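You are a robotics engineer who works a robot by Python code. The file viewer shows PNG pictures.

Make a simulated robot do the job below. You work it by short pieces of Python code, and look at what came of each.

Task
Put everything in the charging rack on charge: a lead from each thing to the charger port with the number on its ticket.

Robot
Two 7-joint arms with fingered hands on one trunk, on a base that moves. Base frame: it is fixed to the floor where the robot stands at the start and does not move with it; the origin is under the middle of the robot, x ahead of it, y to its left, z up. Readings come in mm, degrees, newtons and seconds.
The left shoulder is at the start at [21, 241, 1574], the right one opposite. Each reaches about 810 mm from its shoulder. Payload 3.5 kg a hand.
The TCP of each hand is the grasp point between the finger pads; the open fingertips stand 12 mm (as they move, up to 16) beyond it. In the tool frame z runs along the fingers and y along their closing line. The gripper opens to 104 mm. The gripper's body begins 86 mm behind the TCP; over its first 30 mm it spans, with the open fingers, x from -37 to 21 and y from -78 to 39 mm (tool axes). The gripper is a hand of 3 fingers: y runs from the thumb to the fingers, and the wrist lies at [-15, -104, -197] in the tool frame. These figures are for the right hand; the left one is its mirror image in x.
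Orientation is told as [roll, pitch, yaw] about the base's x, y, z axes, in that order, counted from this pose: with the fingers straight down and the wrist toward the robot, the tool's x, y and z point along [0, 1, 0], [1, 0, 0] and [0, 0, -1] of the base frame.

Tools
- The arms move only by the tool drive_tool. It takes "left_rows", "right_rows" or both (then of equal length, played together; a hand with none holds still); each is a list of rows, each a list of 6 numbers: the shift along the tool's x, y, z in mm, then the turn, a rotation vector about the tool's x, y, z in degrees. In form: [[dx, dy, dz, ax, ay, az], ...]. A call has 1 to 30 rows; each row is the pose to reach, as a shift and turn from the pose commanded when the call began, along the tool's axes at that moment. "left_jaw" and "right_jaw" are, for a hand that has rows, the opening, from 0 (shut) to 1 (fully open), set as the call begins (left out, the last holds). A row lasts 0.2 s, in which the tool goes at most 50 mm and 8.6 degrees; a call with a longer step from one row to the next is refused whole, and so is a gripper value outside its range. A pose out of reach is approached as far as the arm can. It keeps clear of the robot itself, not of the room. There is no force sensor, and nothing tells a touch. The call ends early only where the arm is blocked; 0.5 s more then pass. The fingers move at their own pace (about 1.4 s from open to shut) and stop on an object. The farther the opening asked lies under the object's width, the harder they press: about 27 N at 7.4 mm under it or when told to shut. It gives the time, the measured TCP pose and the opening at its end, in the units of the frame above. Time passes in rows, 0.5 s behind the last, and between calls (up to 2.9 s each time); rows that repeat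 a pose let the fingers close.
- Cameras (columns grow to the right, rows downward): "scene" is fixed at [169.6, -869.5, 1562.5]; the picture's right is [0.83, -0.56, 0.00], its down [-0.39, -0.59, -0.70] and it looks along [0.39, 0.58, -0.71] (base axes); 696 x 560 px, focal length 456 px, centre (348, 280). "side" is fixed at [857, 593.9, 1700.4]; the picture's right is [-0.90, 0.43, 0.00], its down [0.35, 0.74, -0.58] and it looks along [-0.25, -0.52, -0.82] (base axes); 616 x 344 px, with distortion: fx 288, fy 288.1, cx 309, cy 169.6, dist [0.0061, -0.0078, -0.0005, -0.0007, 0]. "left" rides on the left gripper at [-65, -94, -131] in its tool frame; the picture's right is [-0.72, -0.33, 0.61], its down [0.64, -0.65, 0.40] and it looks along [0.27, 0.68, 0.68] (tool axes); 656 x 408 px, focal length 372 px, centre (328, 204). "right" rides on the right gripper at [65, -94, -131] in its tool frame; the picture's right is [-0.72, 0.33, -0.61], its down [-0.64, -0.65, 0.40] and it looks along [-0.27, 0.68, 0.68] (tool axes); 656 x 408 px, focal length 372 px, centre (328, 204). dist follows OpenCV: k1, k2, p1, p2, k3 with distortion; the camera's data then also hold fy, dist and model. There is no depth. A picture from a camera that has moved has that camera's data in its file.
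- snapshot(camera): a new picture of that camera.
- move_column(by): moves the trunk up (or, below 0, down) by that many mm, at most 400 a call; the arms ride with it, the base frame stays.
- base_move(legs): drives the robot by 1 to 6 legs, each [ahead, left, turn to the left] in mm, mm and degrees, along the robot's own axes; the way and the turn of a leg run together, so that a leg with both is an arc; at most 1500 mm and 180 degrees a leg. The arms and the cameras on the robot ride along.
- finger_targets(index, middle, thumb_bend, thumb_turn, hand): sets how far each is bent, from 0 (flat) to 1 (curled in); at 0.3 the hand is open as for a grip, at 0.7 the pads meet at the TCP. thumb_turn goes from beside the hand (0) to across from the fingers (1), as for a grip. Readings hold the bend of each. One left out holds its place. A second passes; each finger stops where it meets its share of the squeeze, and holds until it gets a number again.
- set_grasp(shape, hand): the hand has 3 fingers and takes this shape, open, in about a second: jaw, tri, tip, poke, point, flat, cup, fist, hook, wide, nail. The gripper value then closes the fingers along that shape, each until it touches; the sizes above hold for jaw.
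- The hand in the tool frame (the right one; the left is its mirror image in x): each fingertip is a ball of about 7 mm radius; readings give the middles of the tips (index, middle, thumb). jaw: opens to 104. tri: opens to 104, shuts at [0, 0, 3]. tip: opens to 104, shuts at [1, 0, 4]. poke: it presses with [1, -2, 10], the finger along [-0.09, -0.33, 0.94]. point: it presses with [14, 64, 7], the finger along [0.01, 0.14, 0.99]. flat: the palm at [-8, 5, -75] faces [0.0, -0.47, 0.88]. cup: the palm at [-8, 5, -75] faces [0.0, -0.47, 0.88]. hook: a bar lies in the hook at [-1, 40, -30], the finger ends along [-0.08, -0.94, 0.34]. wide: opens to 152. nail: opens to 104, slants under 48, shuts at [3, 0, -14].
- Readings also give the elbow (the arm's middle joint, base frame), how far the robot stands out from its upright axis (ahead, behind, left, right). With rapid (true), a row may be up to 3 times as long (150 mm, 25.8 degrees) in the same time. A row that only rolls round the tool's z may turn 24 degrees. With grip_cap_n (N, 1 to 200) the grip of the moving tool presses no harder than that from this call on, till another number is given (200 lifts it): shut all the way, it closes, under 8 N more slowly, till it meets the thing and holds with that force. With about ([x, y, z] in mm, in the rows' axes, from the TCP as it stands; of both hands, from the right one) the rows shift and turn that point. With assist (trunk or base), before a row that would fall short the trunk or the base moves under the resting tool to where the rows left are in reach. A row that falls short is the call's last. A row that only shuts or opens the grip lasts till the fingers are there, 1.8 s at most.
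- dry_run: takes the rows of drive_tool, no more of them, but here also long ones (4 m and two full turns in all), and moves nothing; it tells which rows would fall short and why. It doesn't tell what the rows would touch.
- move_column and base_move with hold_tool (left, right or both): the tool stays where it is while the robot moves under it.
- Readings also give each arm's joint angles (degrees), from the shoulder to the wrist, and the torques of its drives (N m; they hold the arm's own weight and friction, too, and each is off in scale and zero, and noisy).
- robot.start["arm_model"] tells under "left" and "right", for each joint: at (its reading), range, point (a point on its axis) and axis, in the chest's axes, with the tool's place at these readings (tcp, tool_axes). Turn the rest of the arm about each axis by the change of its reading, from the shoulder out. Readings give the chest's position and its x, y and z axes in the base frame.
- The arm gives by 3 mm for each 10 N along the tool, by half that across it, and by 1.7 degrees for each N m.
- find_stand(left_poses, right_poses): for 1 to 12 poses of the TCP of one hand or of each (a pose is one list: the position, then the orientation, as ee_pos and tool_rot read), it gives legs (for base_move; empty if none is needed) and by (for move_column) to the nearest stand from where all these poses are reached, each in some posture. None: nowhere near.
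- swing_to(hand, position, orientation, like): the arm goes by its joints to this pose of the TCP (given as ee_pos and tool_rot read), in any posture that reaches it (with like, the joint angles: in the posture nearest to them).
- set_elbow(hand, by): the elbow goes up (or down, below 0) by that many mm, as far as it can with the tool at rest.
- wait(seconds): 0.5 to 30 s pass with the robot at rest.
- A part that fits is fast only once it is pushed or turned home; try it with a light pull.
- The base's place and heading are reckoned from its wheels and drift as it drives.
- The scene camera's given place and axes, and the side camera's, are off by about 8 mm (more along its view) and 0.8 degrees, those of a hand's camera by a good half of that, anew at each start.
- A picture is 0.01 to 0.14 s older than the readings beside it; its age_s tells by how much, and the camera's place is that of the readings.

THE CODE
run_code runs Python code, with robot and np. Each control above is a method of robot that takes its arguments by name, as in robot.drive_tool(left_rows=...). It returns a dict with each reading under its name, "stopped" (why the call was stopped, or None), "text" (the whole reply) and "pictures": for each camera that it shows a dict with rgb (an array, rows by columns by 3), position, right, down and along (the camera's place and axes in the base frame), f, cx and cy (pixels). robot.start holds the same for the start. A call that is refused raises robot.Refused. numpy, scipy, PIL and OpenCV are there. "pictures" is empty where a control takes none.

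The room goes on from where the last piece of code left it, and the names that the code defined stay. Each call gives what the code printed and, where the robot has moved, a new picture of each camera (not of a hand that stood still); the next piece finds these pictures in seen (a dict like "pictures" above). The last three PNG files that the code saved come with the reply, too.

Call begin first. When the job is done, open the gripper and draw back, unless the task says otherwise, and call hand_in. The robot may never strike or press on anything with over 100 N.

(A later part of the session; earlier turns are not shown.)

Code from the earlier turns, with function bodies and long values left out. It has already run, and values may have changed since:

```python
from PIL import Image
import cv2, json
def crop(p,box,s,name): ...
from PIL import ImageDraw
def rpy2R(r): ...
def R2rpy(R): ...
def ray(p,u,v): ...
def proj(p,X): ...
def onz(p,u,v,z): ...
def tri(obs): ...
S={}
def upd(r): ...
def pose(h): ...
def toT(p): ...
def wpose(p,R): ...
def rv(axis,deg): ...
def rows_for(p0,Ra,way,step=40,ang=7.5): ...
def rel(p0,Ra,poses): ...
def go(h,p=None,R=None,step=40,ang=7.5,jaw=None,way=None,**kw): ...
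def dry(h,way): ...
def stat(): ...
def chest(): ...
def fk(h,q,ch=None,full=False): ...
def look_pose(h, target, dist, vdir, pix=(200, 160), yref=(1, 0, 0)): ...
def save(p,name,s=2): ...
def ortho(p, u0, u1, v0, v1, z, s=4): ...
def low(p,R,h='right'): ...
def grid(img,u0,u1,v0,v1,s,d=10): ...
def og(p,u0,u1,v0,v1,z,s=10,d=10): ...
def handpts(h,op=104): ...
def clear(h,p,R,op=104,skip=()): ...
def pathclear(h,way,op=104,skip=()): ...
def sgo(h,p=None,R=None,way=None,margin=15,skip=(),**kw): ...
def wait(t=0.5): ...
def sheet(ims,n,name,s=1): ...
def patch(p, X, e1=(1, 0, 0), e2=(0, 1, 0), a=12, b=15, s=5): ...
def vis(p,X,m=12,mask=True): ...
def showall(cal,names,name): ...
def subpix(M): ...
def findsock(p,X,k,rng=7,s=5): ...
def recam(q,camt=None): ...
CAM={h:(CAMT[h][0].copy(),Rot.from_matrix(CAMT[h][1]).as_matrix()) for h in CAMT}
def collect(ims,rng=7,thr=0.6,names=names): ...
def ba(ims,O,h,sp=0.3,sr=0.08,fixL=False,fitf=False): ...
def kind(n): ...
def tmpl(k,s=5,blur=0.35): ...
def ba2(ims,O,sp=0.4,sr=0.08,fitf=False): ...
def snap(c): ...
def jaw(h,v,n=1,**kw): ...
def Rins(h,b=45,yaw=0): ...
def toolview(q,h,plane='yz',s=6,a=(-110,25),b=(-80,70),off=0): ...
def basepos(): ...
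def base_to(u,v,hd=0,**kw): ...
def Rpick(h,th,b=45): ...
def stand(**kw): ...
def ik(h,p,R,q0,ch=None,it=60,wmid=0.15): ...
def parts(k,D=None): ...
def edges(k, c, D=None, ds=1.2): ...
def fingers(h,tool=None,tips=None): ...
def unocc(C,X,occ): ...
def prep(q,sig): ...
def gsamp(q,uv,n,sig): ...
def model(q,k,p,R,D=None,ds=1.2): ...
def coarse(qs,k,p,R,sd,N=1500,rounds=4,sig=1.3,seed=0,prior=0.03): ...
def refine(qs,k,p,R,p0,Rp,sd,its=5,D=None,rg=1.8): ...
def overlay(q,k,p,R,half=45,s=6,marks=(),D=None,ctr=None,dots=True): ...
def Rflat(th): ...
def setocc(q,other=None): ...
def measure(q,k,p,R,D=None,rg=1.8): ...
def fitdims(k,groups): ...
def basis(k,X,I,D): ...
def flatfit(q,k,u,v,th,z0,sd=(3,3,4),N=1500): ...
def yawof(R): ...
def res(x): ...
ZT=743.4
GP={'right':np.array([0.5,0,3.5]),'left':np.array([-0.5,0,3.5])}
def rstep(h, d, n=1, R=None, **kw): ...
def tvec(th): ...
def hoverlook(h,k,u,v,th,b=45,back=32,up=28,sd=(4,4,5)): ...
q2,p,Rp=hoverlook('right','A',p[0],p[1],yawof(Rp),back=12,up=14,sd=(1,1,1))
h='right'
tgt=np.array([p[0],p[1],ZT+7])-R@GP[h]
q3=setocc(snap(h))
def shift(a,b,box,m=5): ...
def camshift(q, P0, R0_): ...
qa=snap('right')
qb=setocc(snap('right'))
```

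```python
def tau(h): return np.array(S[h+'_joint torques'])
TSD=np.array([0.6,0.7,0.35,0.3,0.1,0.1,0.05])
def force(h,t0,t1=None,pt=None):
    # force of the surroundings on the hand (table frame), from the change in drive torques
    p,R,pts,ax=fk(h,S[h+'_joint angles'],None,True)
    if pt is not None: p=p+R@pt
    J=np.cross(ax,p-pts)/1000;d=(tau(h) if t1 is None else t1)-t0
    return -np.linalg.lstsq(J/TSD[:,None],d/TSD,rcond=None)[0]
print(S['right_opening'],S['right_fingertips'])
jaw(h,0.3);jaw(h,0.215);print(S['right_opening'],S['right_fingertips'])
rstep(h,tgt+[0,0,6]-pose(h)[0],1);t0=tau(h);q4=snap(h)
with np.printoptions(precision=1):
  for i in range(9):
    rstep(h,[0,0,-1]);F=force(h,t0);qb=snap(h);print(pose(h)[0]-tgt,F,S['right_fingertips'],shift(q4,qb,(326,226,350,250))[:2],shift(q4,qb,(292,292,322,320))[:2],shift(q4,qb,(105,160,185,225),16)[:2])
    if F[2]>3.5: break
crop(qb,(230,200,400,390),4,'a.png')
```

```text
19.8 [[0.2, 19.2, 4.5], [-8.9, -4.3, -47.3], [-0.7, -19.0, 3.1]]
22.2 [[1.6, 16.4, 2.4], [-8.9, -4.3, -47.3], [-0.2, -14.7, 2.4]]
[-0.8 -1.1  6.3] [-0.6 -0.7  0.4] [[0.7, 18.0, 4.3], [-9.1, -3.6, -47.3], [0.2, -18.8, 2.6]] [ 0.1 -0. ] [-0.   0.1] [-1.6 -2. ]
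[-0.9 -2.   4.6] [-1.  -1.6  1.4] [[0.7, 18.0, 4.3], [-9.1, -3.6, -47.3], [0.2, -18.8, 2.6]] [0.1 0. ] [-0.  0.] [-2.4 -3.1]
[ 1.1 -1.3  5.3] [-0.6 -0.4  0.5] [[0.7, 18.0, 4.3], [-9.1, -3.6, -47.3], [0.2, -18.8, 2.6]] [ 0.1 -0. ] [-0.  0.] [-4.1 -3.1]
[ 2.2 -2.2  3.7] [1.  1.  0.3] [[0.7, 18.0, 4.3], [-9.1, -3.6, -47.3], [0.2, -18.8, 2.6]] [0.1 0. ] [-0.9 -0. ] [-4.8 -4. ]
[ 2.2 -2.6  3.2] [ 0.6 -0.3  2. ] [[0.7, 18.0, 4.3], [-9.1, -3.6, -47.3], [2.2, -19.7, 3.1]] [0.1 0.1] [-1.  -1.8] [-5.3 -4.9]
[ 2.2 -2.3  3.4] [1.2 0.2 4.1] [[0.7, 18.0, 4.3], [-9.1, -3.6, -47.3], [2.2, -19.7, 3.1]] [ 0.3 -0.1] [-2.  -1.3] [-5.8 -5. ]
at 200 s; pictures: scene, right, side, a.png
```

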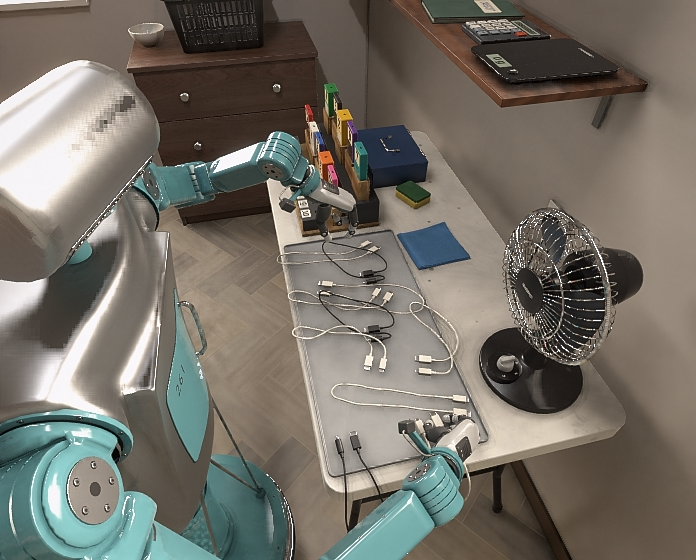

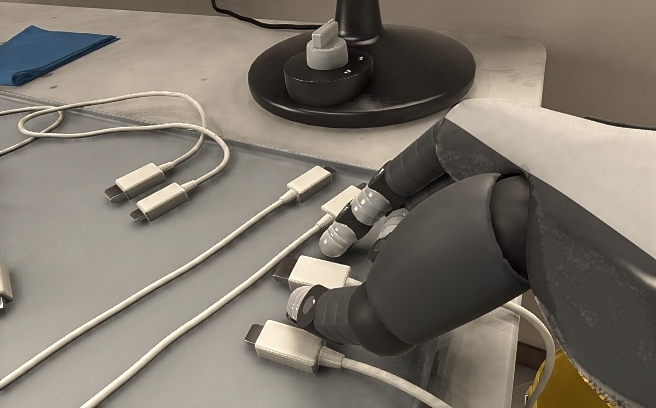

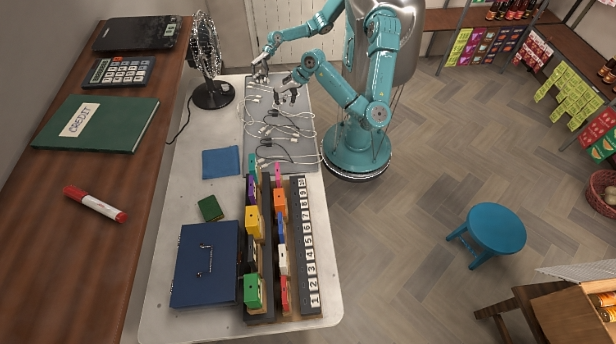

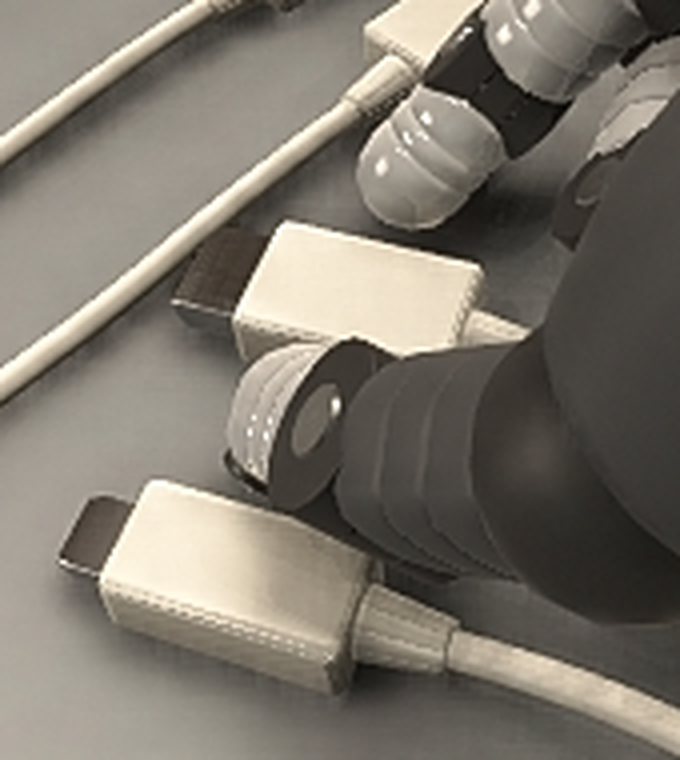

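```python
def campose(h,C,R): return np.array(C,float)-R@CAM[h][0]
Rl=Rins('left',25,-25);Pl=campose('left',[690,-150,835],Rl);print(Pl,clear('left',Pl,Rl,26),dry('left',[(Pl+[0,0,60],Rl),(Pl,Rl)]))
q=recam(dict(tool=(Pl,Rl),hand='left',f=372.5,cx=328,cy=204));print(proj(q,[711,-377,750]))
```

```text
[ 778.2 -293.8  835. ] (21.3, 'fan') every row is in reach
left fingertips at the last pose, as now bent (base frame): [[615.0, -564.0, 833.0], [603.0, -516.0, 862.0], [645.0, -533.0, 833.0]]
[400.4  54. ]
at 200 s; pictures: scene, side
```

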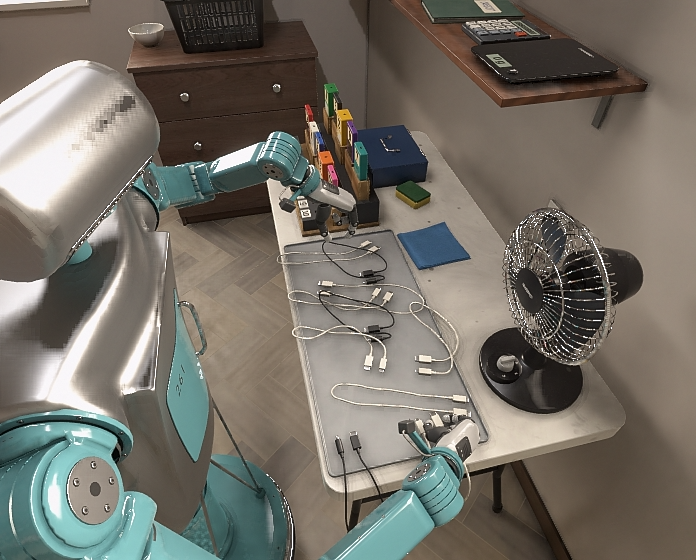

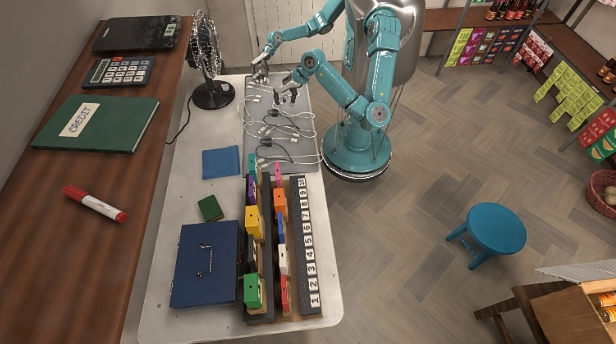

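```python
rstep(h,[0,0,8],2)
Rl=Rins('left',25,-45);Pl=campose('left',[700,-140,825],Rl);print(Pl,clear('left',Pl,Rl,26))
sgo('left',way=[(Pl+[-30,30,70],Rl),(Pl,Rl)]);wait()
def cropat(q,X,half=50,s=6):
    c=proj(q,X);x0,y0=int(c[0])-half,int(c[1])-half
    return Image.fromarray(q['rgb']).crop((x0,y0,x0+2*half,y0+2*half)).resize((2*half*s,)*2,Image.BICUBIC)
def planeview(q,X,e1,e2,a=30,b=40,s=8,d=5):
    # picture rectified on the plane through X; up = e1, left = e2; dots each d mm
    im=Image.fromarray(patch(q,X,e1,e2,a,b,s));dr=ImageDraw.Draw(im)
    for i in range(-int(a/d),int(a/d)+1):
        for j in range(-int(b/d),int(b/d)+1):
            x,y=(b-j*d)*s,(a-i*d)*s;r=2 if i==0 or j==0 else 1;dr.ellipse([x-r,y-r,x+r,y+r],fill=(255,0,0))
    return im
X=np.array([711,-377,ZT]);o=[]
print(pose(h)[0]-tgt);ql=snap('left');o.append(planeview(ql,X,(0,0,1),(1,0,0),35,50))
rstep(h,tgt+[0,0,6]-pose(h)[0],1);t0=tau(h)
for i in range(9):
    rstep(h,[0,0,-1]);F=force(h,t0)
    if F[2]>2.5: break
print(pose(h)[0]-tgt,F,S['right_fingertips']);ql=snap('left');o.append(planeview(ql,X,(0,0,1),(1,0,0),35,50));sheet(o,2,'a.png')
```

```text
[ 733.7 -305.3  825. ] (56.3, 'table')
[-0.4 -1.7  9.8]
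[ 2.8 -0.7  3.1] [3.2 2.5 4.3] [[-0.3, 18.6, 4.0], [-9.1, -3.6, -47.3], [1.3, -19.8, 2.9]]
at 209 s; pictures: scene, left, side, a.png
```

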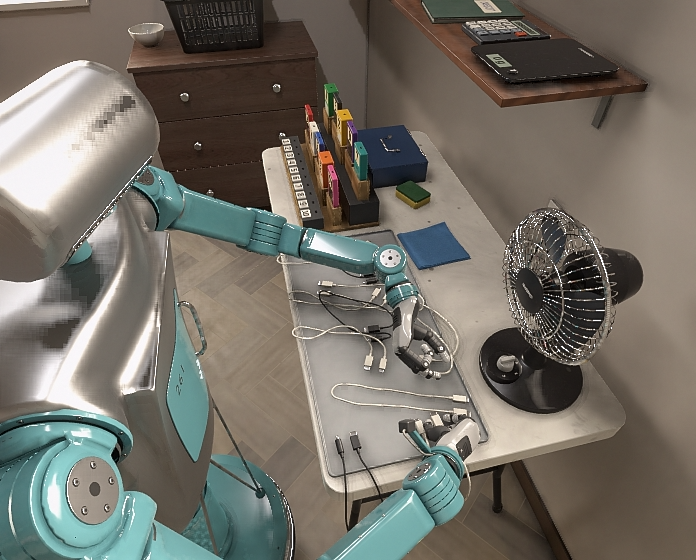

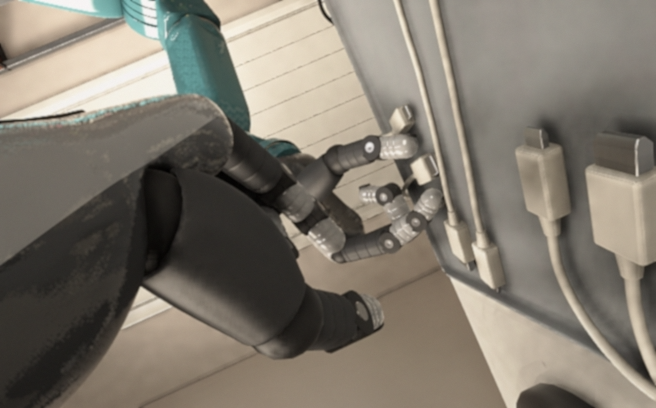

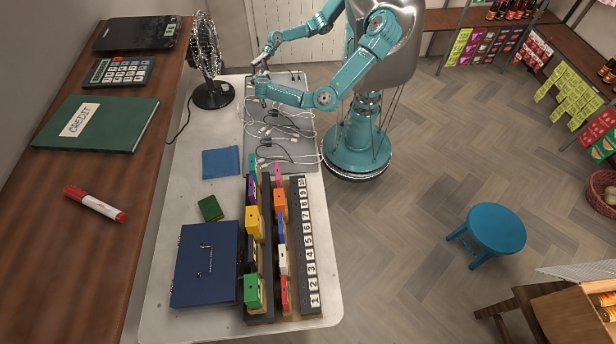

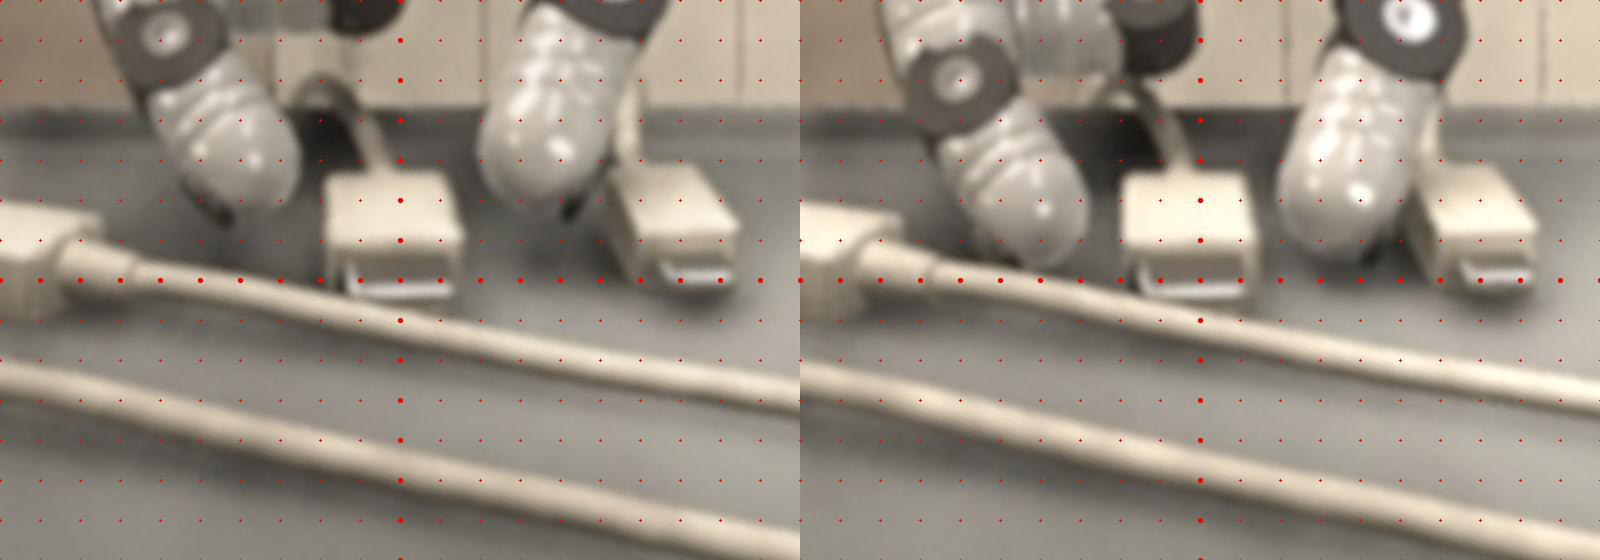

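```python
rstep(h,[-1.5,0,0.3]);o=[]
jaw(h,0,grip_cap_n=8);print(S['right_opening'],S['right_fingertips']);wait()
o.append(planeview(snap('left'),X,(0,0,1),(1,0,0),35,40));qa=snap(h)
rstep(h,[0,0,10],3);print(S['right_opening'],S['right_fingertips'])
o.append(planeview(snap('left'),X,(0,0,1),(1,0,0),35,40));qb=snap(h)
o+=[crop(q,(240,220,400,360),4,'b.png') for q in(qa,qb)];sheet(o,2,'b.png')
```

```text
4.7 [[1.0, 13.5, 4.8], [-9.1, -3.6, -47.3], [2.0, -15.0, 4.0]]
9.9 [[1.0, 11.8, 4.4], [-8.2, -2.9, -56.4], [0.9, -14.9, 3.0]]
at 212 s; pictures: scene, right, side, b.png
```

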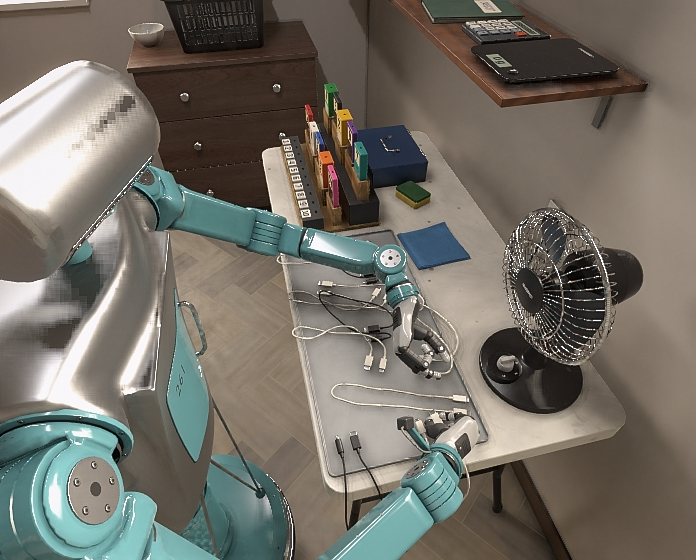

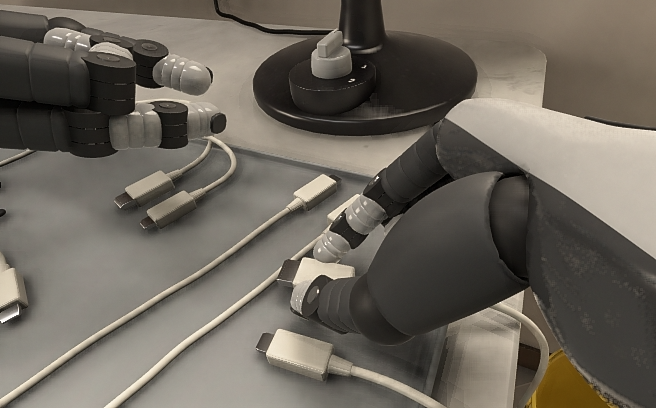

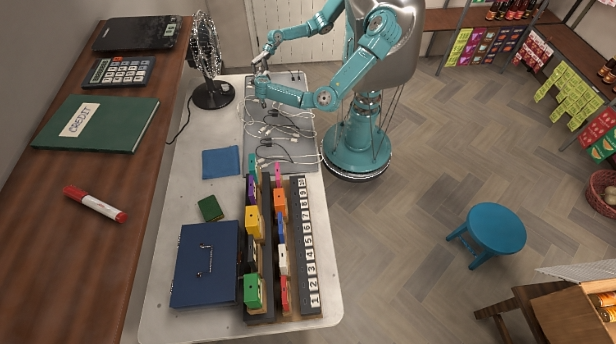

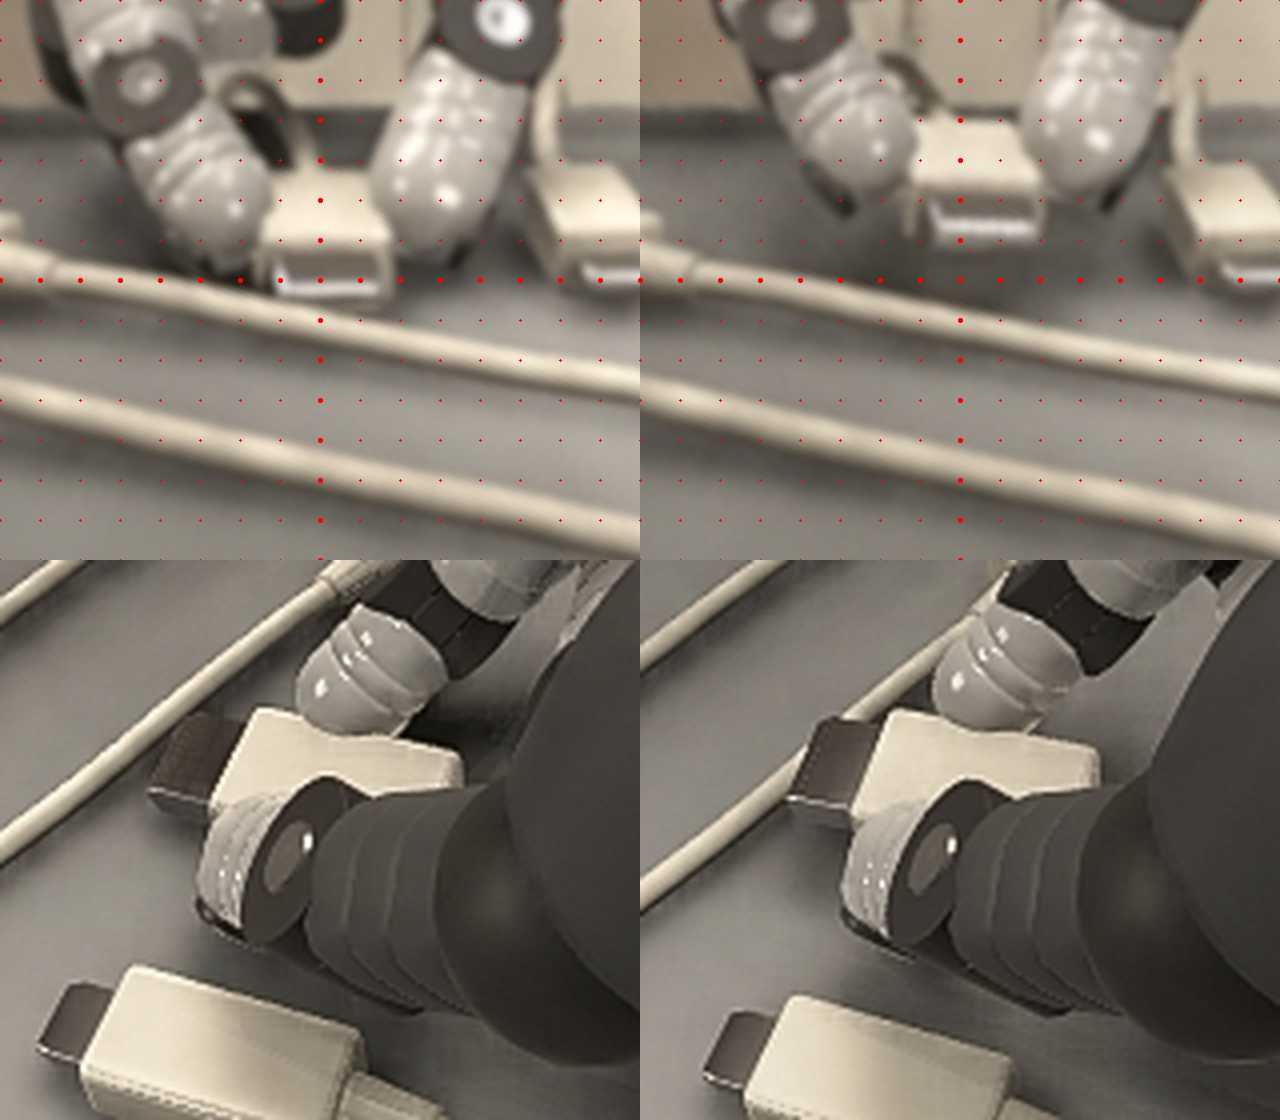

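```python
o=[];o2=[]
for cap in(15,200):
    jaw(h,0,n=4,grip_cap_n=cap);wait();print(cap,S['right_opening'],S['right_fingertips'],S['right_bend'])
    o.append(planeview(snap('left'),X+[0,0,10],(0,0,1),(1,0,0),25,40));o2.append(crop(snap(h),(240,230,400,330),4,'b.png'))
sheet(o+o2,2,'b.png')
```

```text
15 10.6 [[1.0, 11.8, 4.4], [-7.7, -2.3, -58.3], [2.1, -14.3, 2.3]] [0.65, 1.0, 0.65, 1.0]
200 0.2 [[1.4, 3.7, 3.5], [-8.5, -3.7, -52.8], [1.5, -4.9, 2.2]] [0.7, 0.97, 0.72, 1.0]
at 215 s; pictures: scene, right, side, b.png
```

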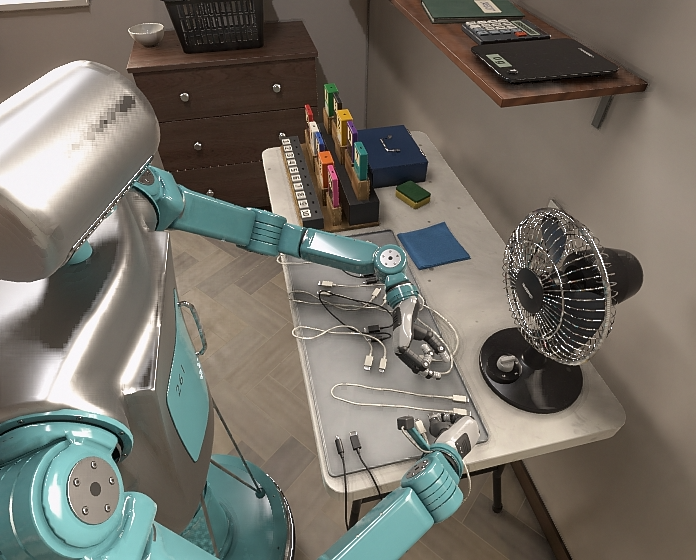

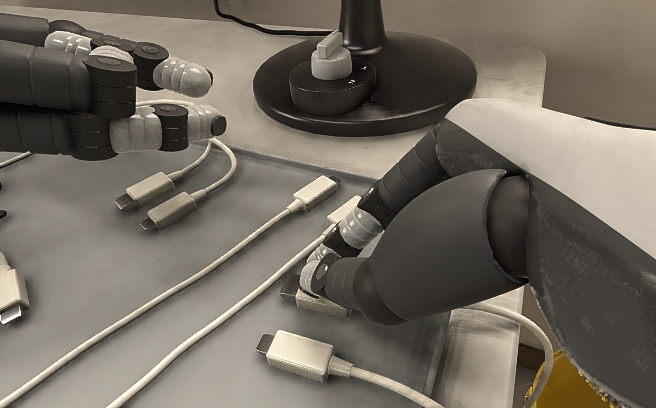

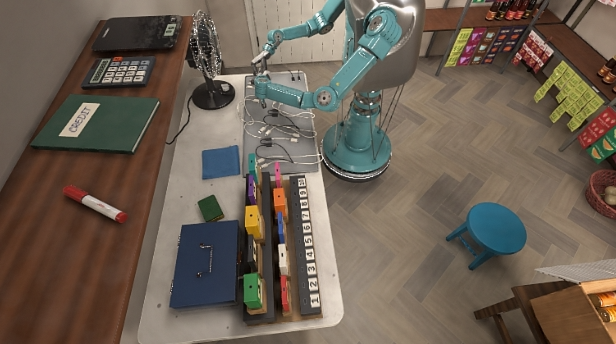

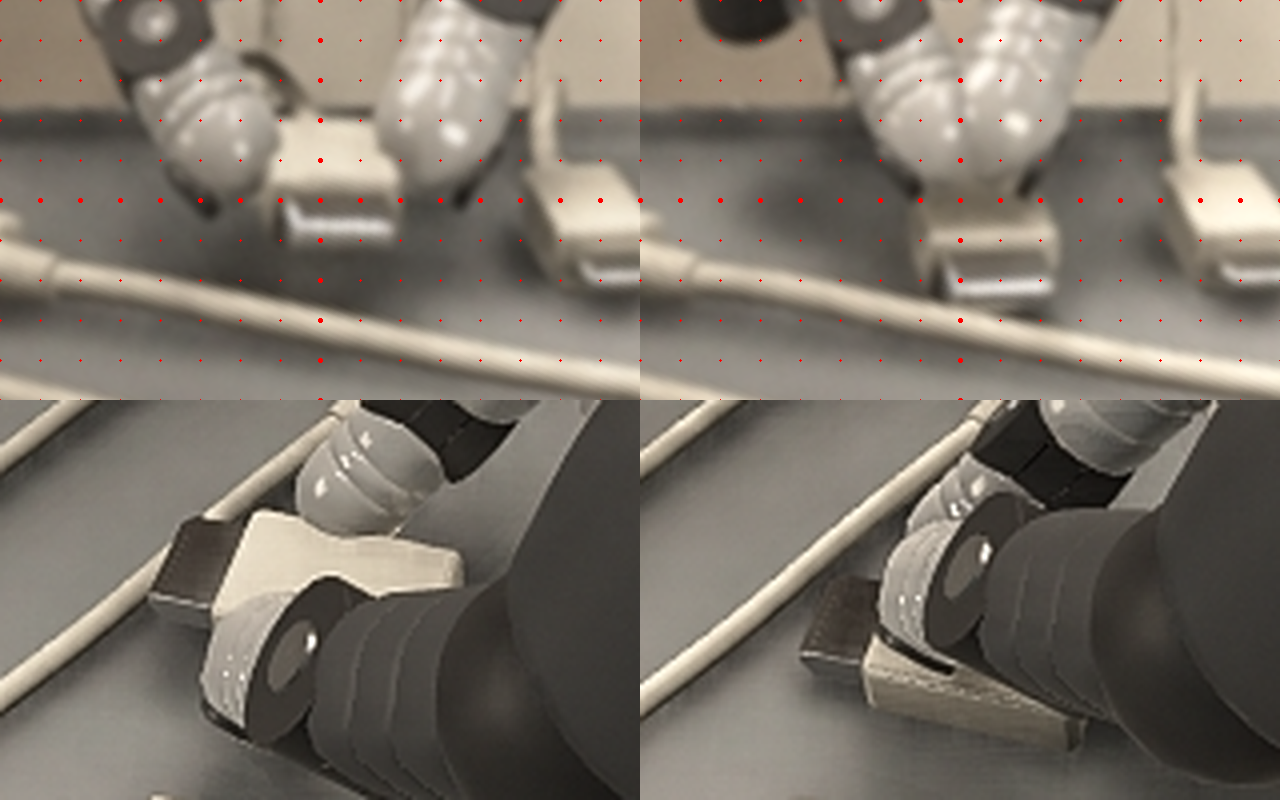

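```python
rstep(h,[0,0,25],2);jaw(h,0.215)
sgo('left',way=[(Pl+[-40,60,70],Rl),([600,-130,930],Rins('left'))])
q1,p,Rp=hoverlook('right','A',709,-378,95,b=0,back=22,up=22);o=[overlay(q1,'A',p,Rp,60,5)]
def touchdown(h,zs,thr=2.5,n=10,dz=1.0):
    t0=tau(h)
    for i in range(n):
        rstep(h,[0,0,-dz]);F=force(h,t0)
        if F[2]>thr: break
    return F
R=Rpick(h,yawof(Rp),0);tgt=np.array([p[0],p[1],ZT+7])-R@GP[h]
rstep(h,tgt+[0,0,14]-pose(h)[0],2,R);rstep(h,tgt+[0,0,5]-pose(h)[0],2);t0=tau(h);q4=snap(h)
for i in range(9):
    rstep(h,[0,0,-1]);F=force(h,t0);qb=snap(h);print(pose(h)[0]-tgt,F,shift(q4,qb,(326,226,350,250))[:2],shift(q4,qb,(292,292,322,320))[:2])
    if F[2]>3.5: break
o.append(overlay(setocc(qb),'A',p,Rp,60,5));sheet(o,2,'a.png')
```

```text
plug [ 709.3 -379.5  747.9] 98.8 3.72 0.3 123
[-0.1  1.7  4. ] [-1.1 -0.8  1.2] [ 0. -0.] [-0.  0.]
[ 0.1 -0.2  2.7] [-0.5 -0.8  0.8] [ 0. -0.] [0. 0.]
[0.2 1.  1.5] [ 0.7 -0.5  1.8] [ 0. -0.] [ 0.8 -0.2]
[0.3 1.1 1.4] [-0.6 -1.2  4.1] [ 0.1 -0. ] [ 0.9 -0.1]
at 226 s; pictures: scene, right, left, side, a.png
```

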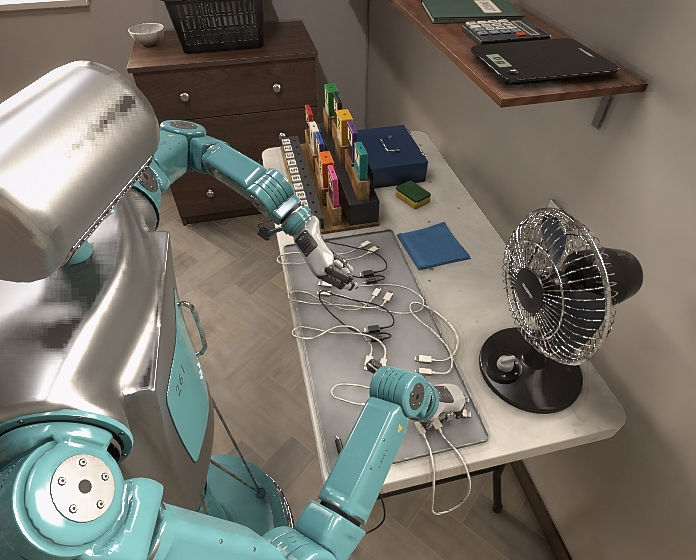

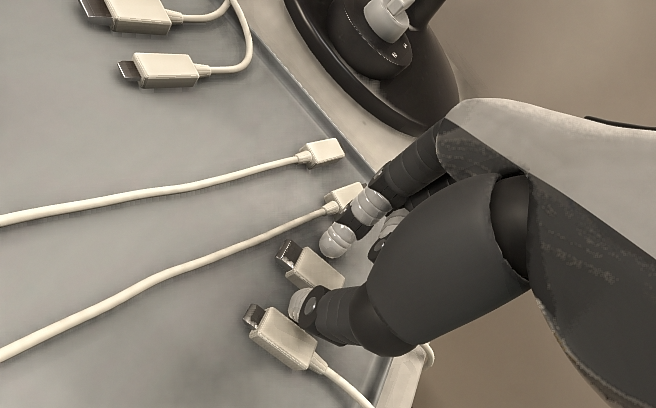

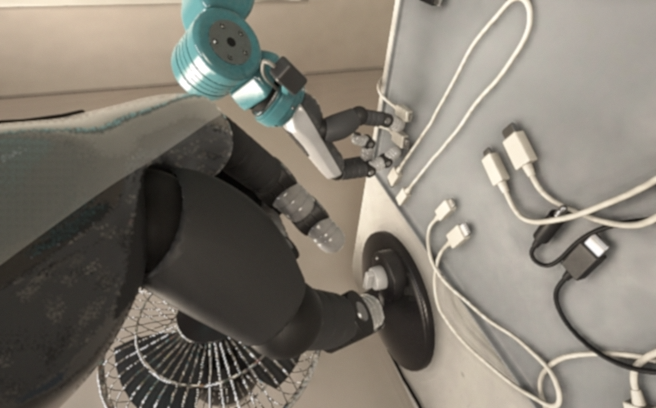

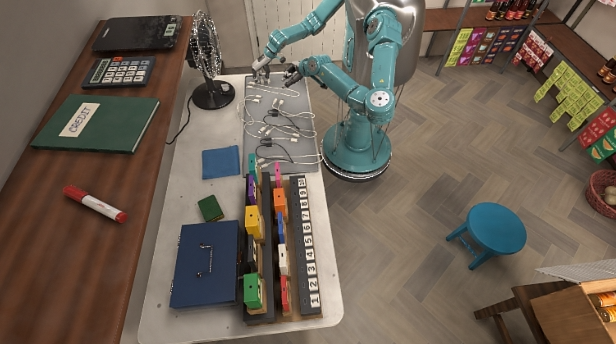

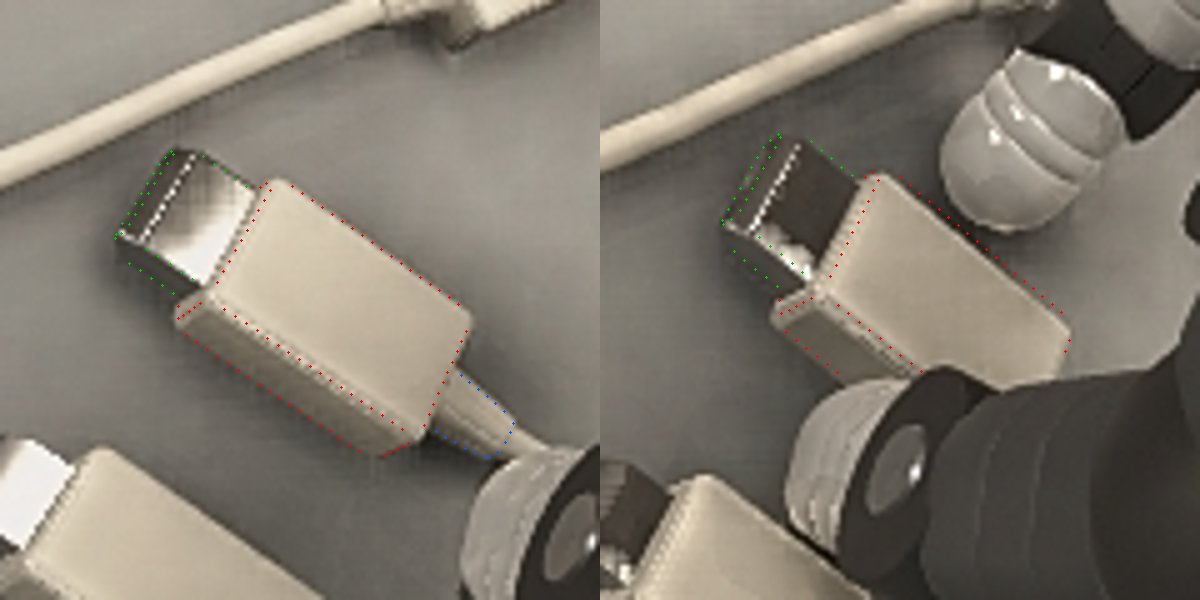

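```python
jaw(h,0,n=3,grip_cap_n=8);print(S['right_opening'],S['right_fingertips'])
rstep(h,[0,0,9],3);qa=snap(h);o=[crop(qa,(250,220,370,330),5,'b.png')]
for i in range(2):
    wait(5);qb=snap(h);print(S['right_opening'],S['right_fingertips'],shift(qa,qb,(280,242,318,285)));o.append(crop(qb,(250,220,370,330),5,'b.png'))
sheet(o,3,'b.png')
```

```text
12.8 [[0.9, 11.1, 3.8], [-8.3, -4.0, -48.6], [0.4, -13.7, 2.8]]
12.9 [[1.2, 12.5, 3.5], [-8.6, -2.2, -59.0], [0.4, -13.7, 2.8]] [ 0. -0.  1.]
12.9 [[1.2, 12.5, 3.5], [-8.6, -2.2, -59.0], [0.4, -13.7, 2.8]] [ 0. -0.  1.]
at 238 s; pictures: scene, right, side, b.png
```

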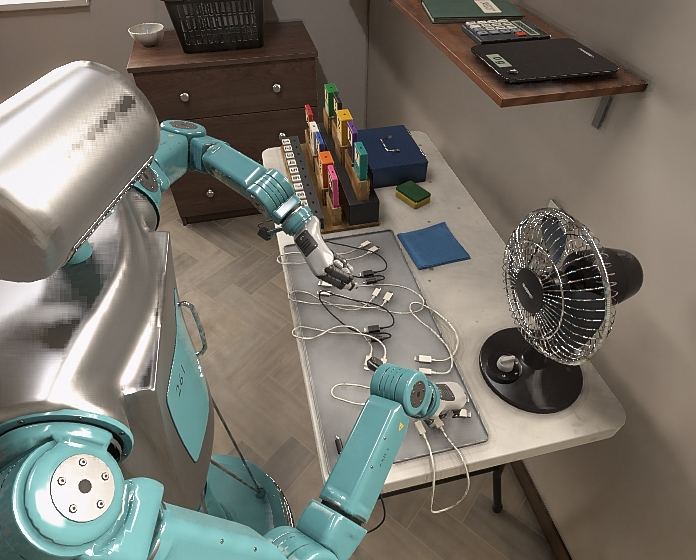

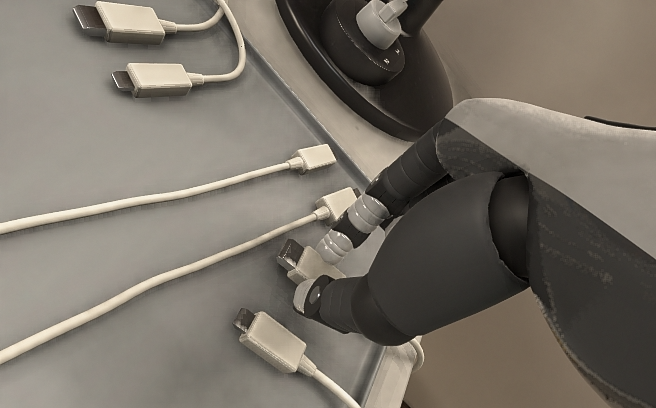

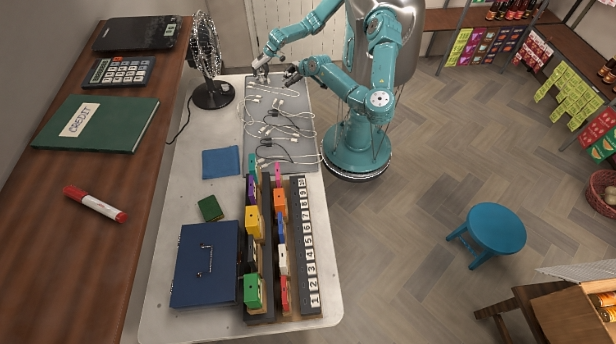

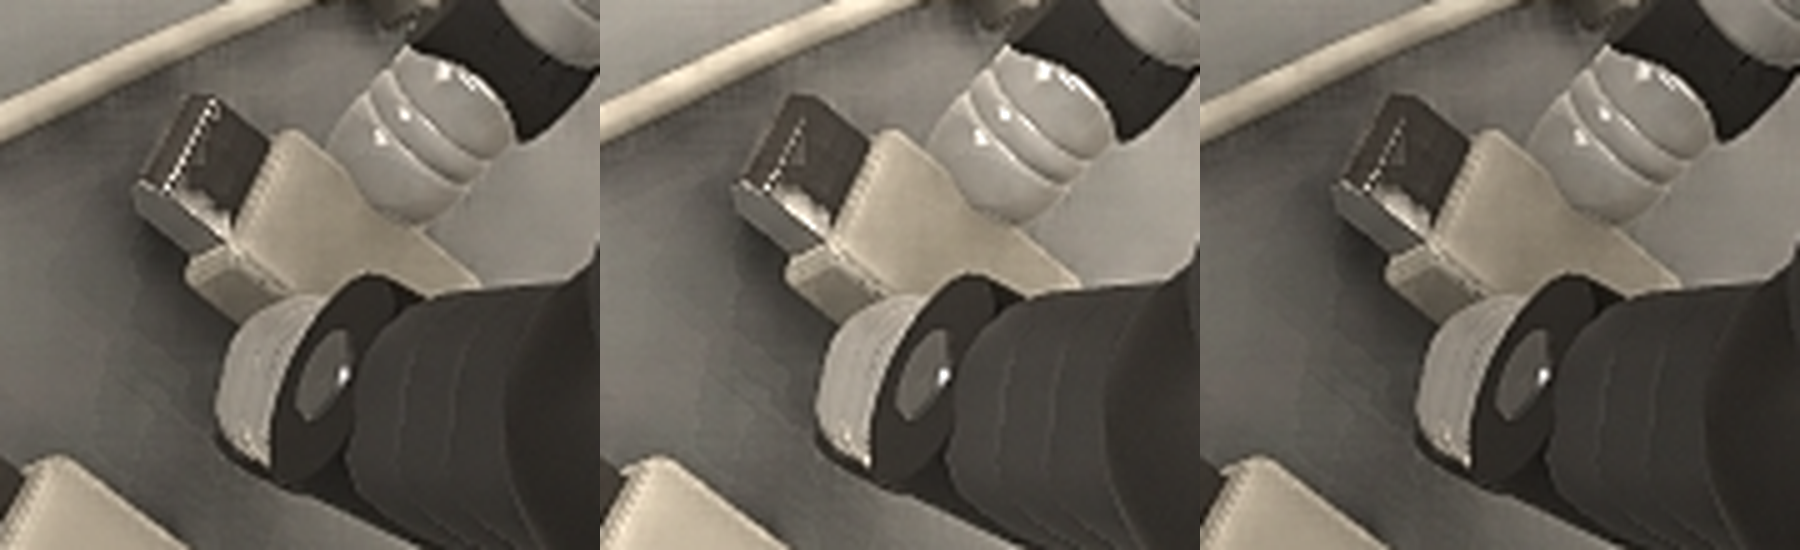

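```python
def Rup(h,yaw=0):
    # hand level, plug tip (the camera's side) up
    s=1 if h=='right' else -1
    x=np.array([0,0,s*1.]);y=np.array([1.,0,0]);return rv([0,0,1],yaw)@np.stack([x,y,np.cross(x,y)],1)
print(dry('right',[([690,-370,850],R),([660,-350,1100],Rup('right')),([640,-350,1400],Rup('right'))]))
print(dry('right',[([690,-370,850],R),([660,-350,1100],Rup('right',-40)),([640,-350,1400],Rup('right',-40))]))
go('right',way=[([700,-370,830],R),([670,-360,1060],Rup('right',-30))],step=20,ang=5);stat()
```

```text
every row is in reach
right fingertips at the last pose, as now bent (base frame): [[490.0, -554.0, 1401.0], [455.0, -607.0, 1392.0], [465.0, -545.0, 1400.0]]
every row is in reach
right fingertips at the last pose, as now bent (base frame): [[486.0, -562.0, 1401.0], [425.0, -580.0, 1392.0], [473.0, -539.0, 1400.0]]
go err right 3.4 0.2
base [ 154.2 -325.2] -0.6 chest [ 214.4 -324.4 1158.6] t 243.6
left [ 598.5 -129.2  928.2] rpy [ 45.5  -0.1 -89.9] open 25.5 q [36.4, 73.9, -40.6, 140.4, 54.1, -38.9, -38.8] elb [ 306.1  197.9 1072.7]
right [ 671.6 -362.8 1058.8] rpy [ 89.9  -0.1 -29.9] open 12.8 q [20.2, 10.9, -26.7, 132.9, -2.0, -48.0, 105.5] elb [ 310.3 -609.2  861.3]
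at 244 s; pictures: scene, right, side
```

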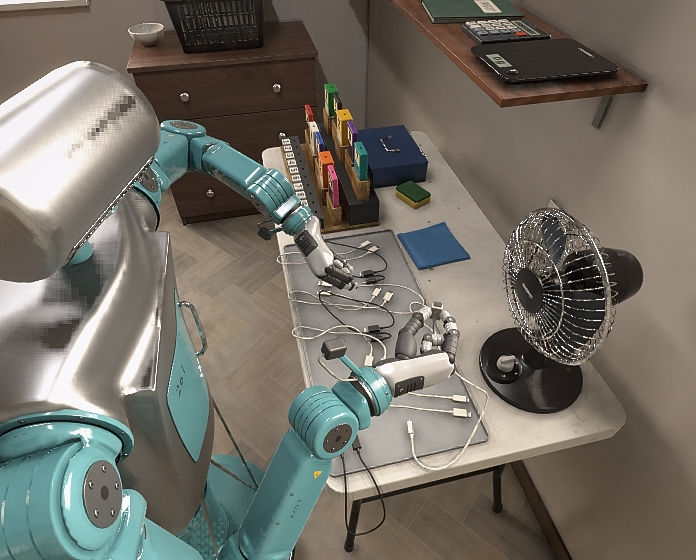

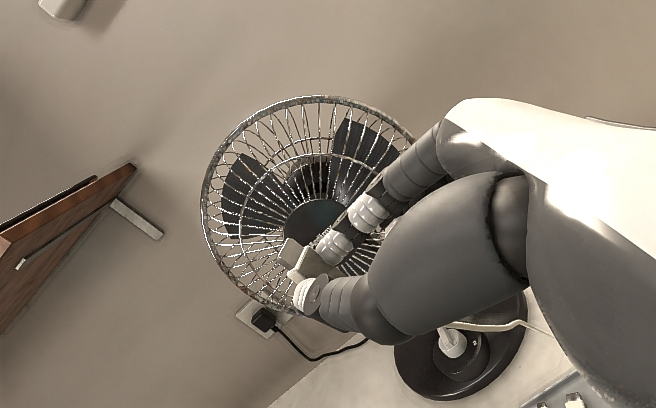

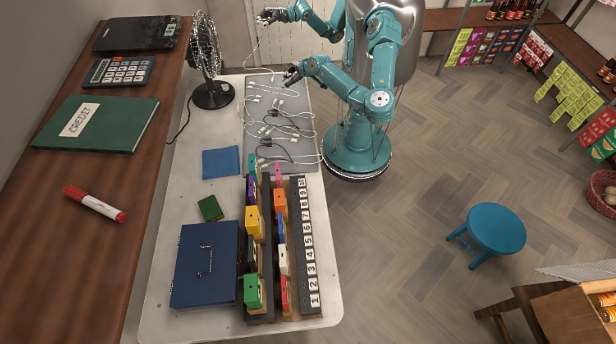

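```python
go('right',way=[([650,-380,1250],Rup('right',-30)),([630,-370,1450],Rup('right',-30))],step=15,ang=5)
o=[]
for i in range(4):
    o.append(snap('left'));wait(0.7)
sheet([q['rgb'][:,250:] for q in o],4,'a.png')
```

```text
go err right 3.1 0.3
at 253 s; pictures: scene, right, side, a.png
```

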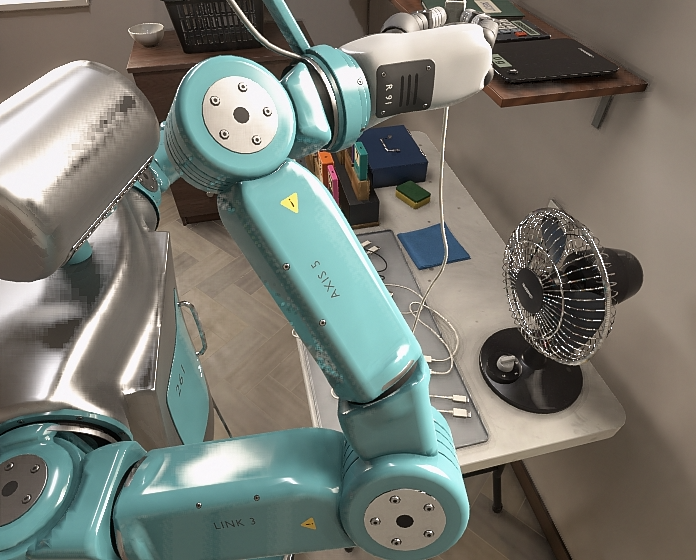

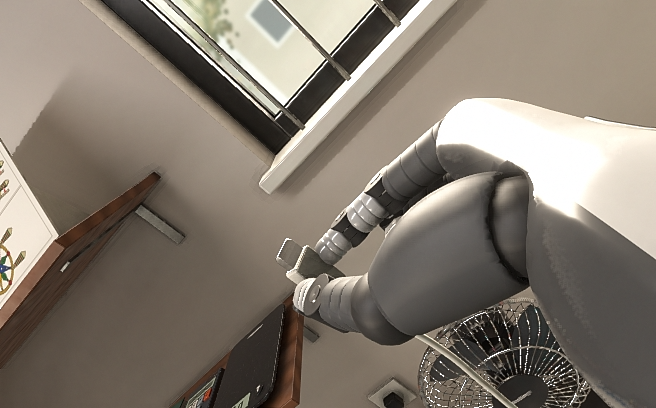

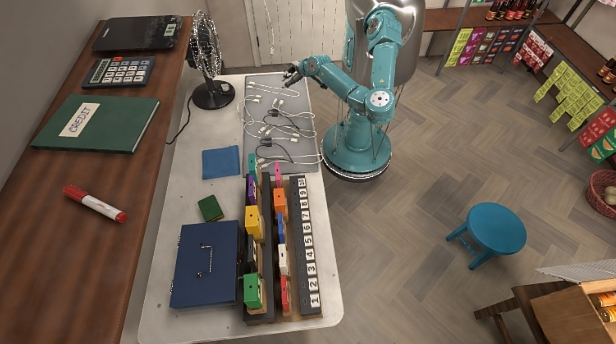

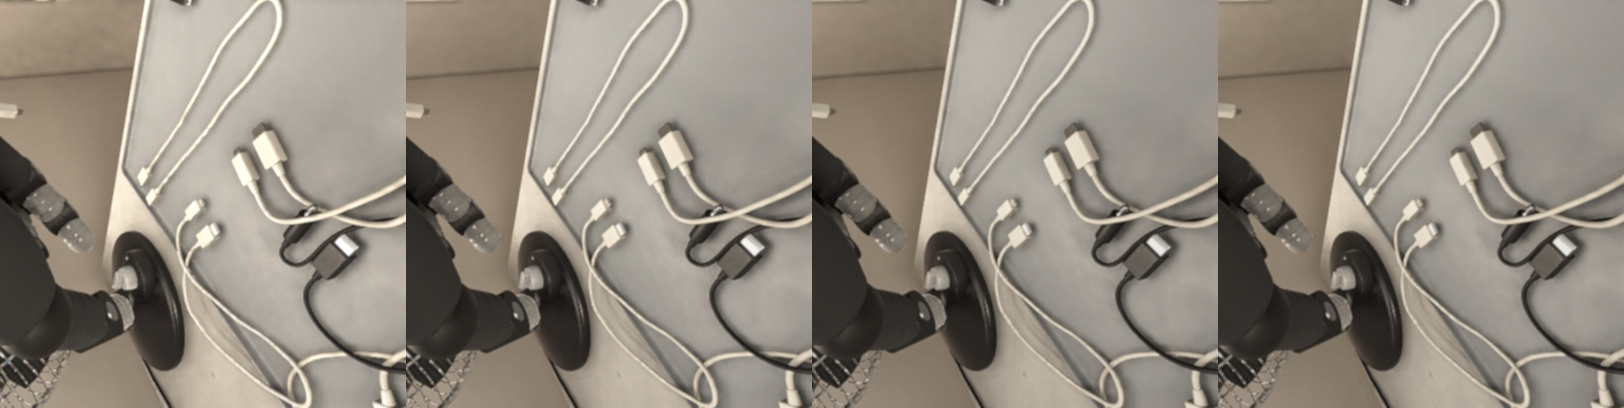

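```python
ql=snap('left');qs_=snap('side')
X,e=tri([(ql,258,110),(qs_,271.5,48)]);print(X,e)
W=[]
for d,yaw in(([-35,40,45],0),([-25,20,30],-35)):
    sgo('left',X+d,Rins('left',45,yaw),step=25);wait(1);W.append(setocc(snap('left')));wait(0.6);W.append(setocc(snap('left')))
sheet([cropat(q,X,70,4) for q in W],2,'a.png')
```

```text
[ 661.  -399.7  919.6] [3.2, 3.2]
at 261 s; pictures: scene, left, side, a.png
```

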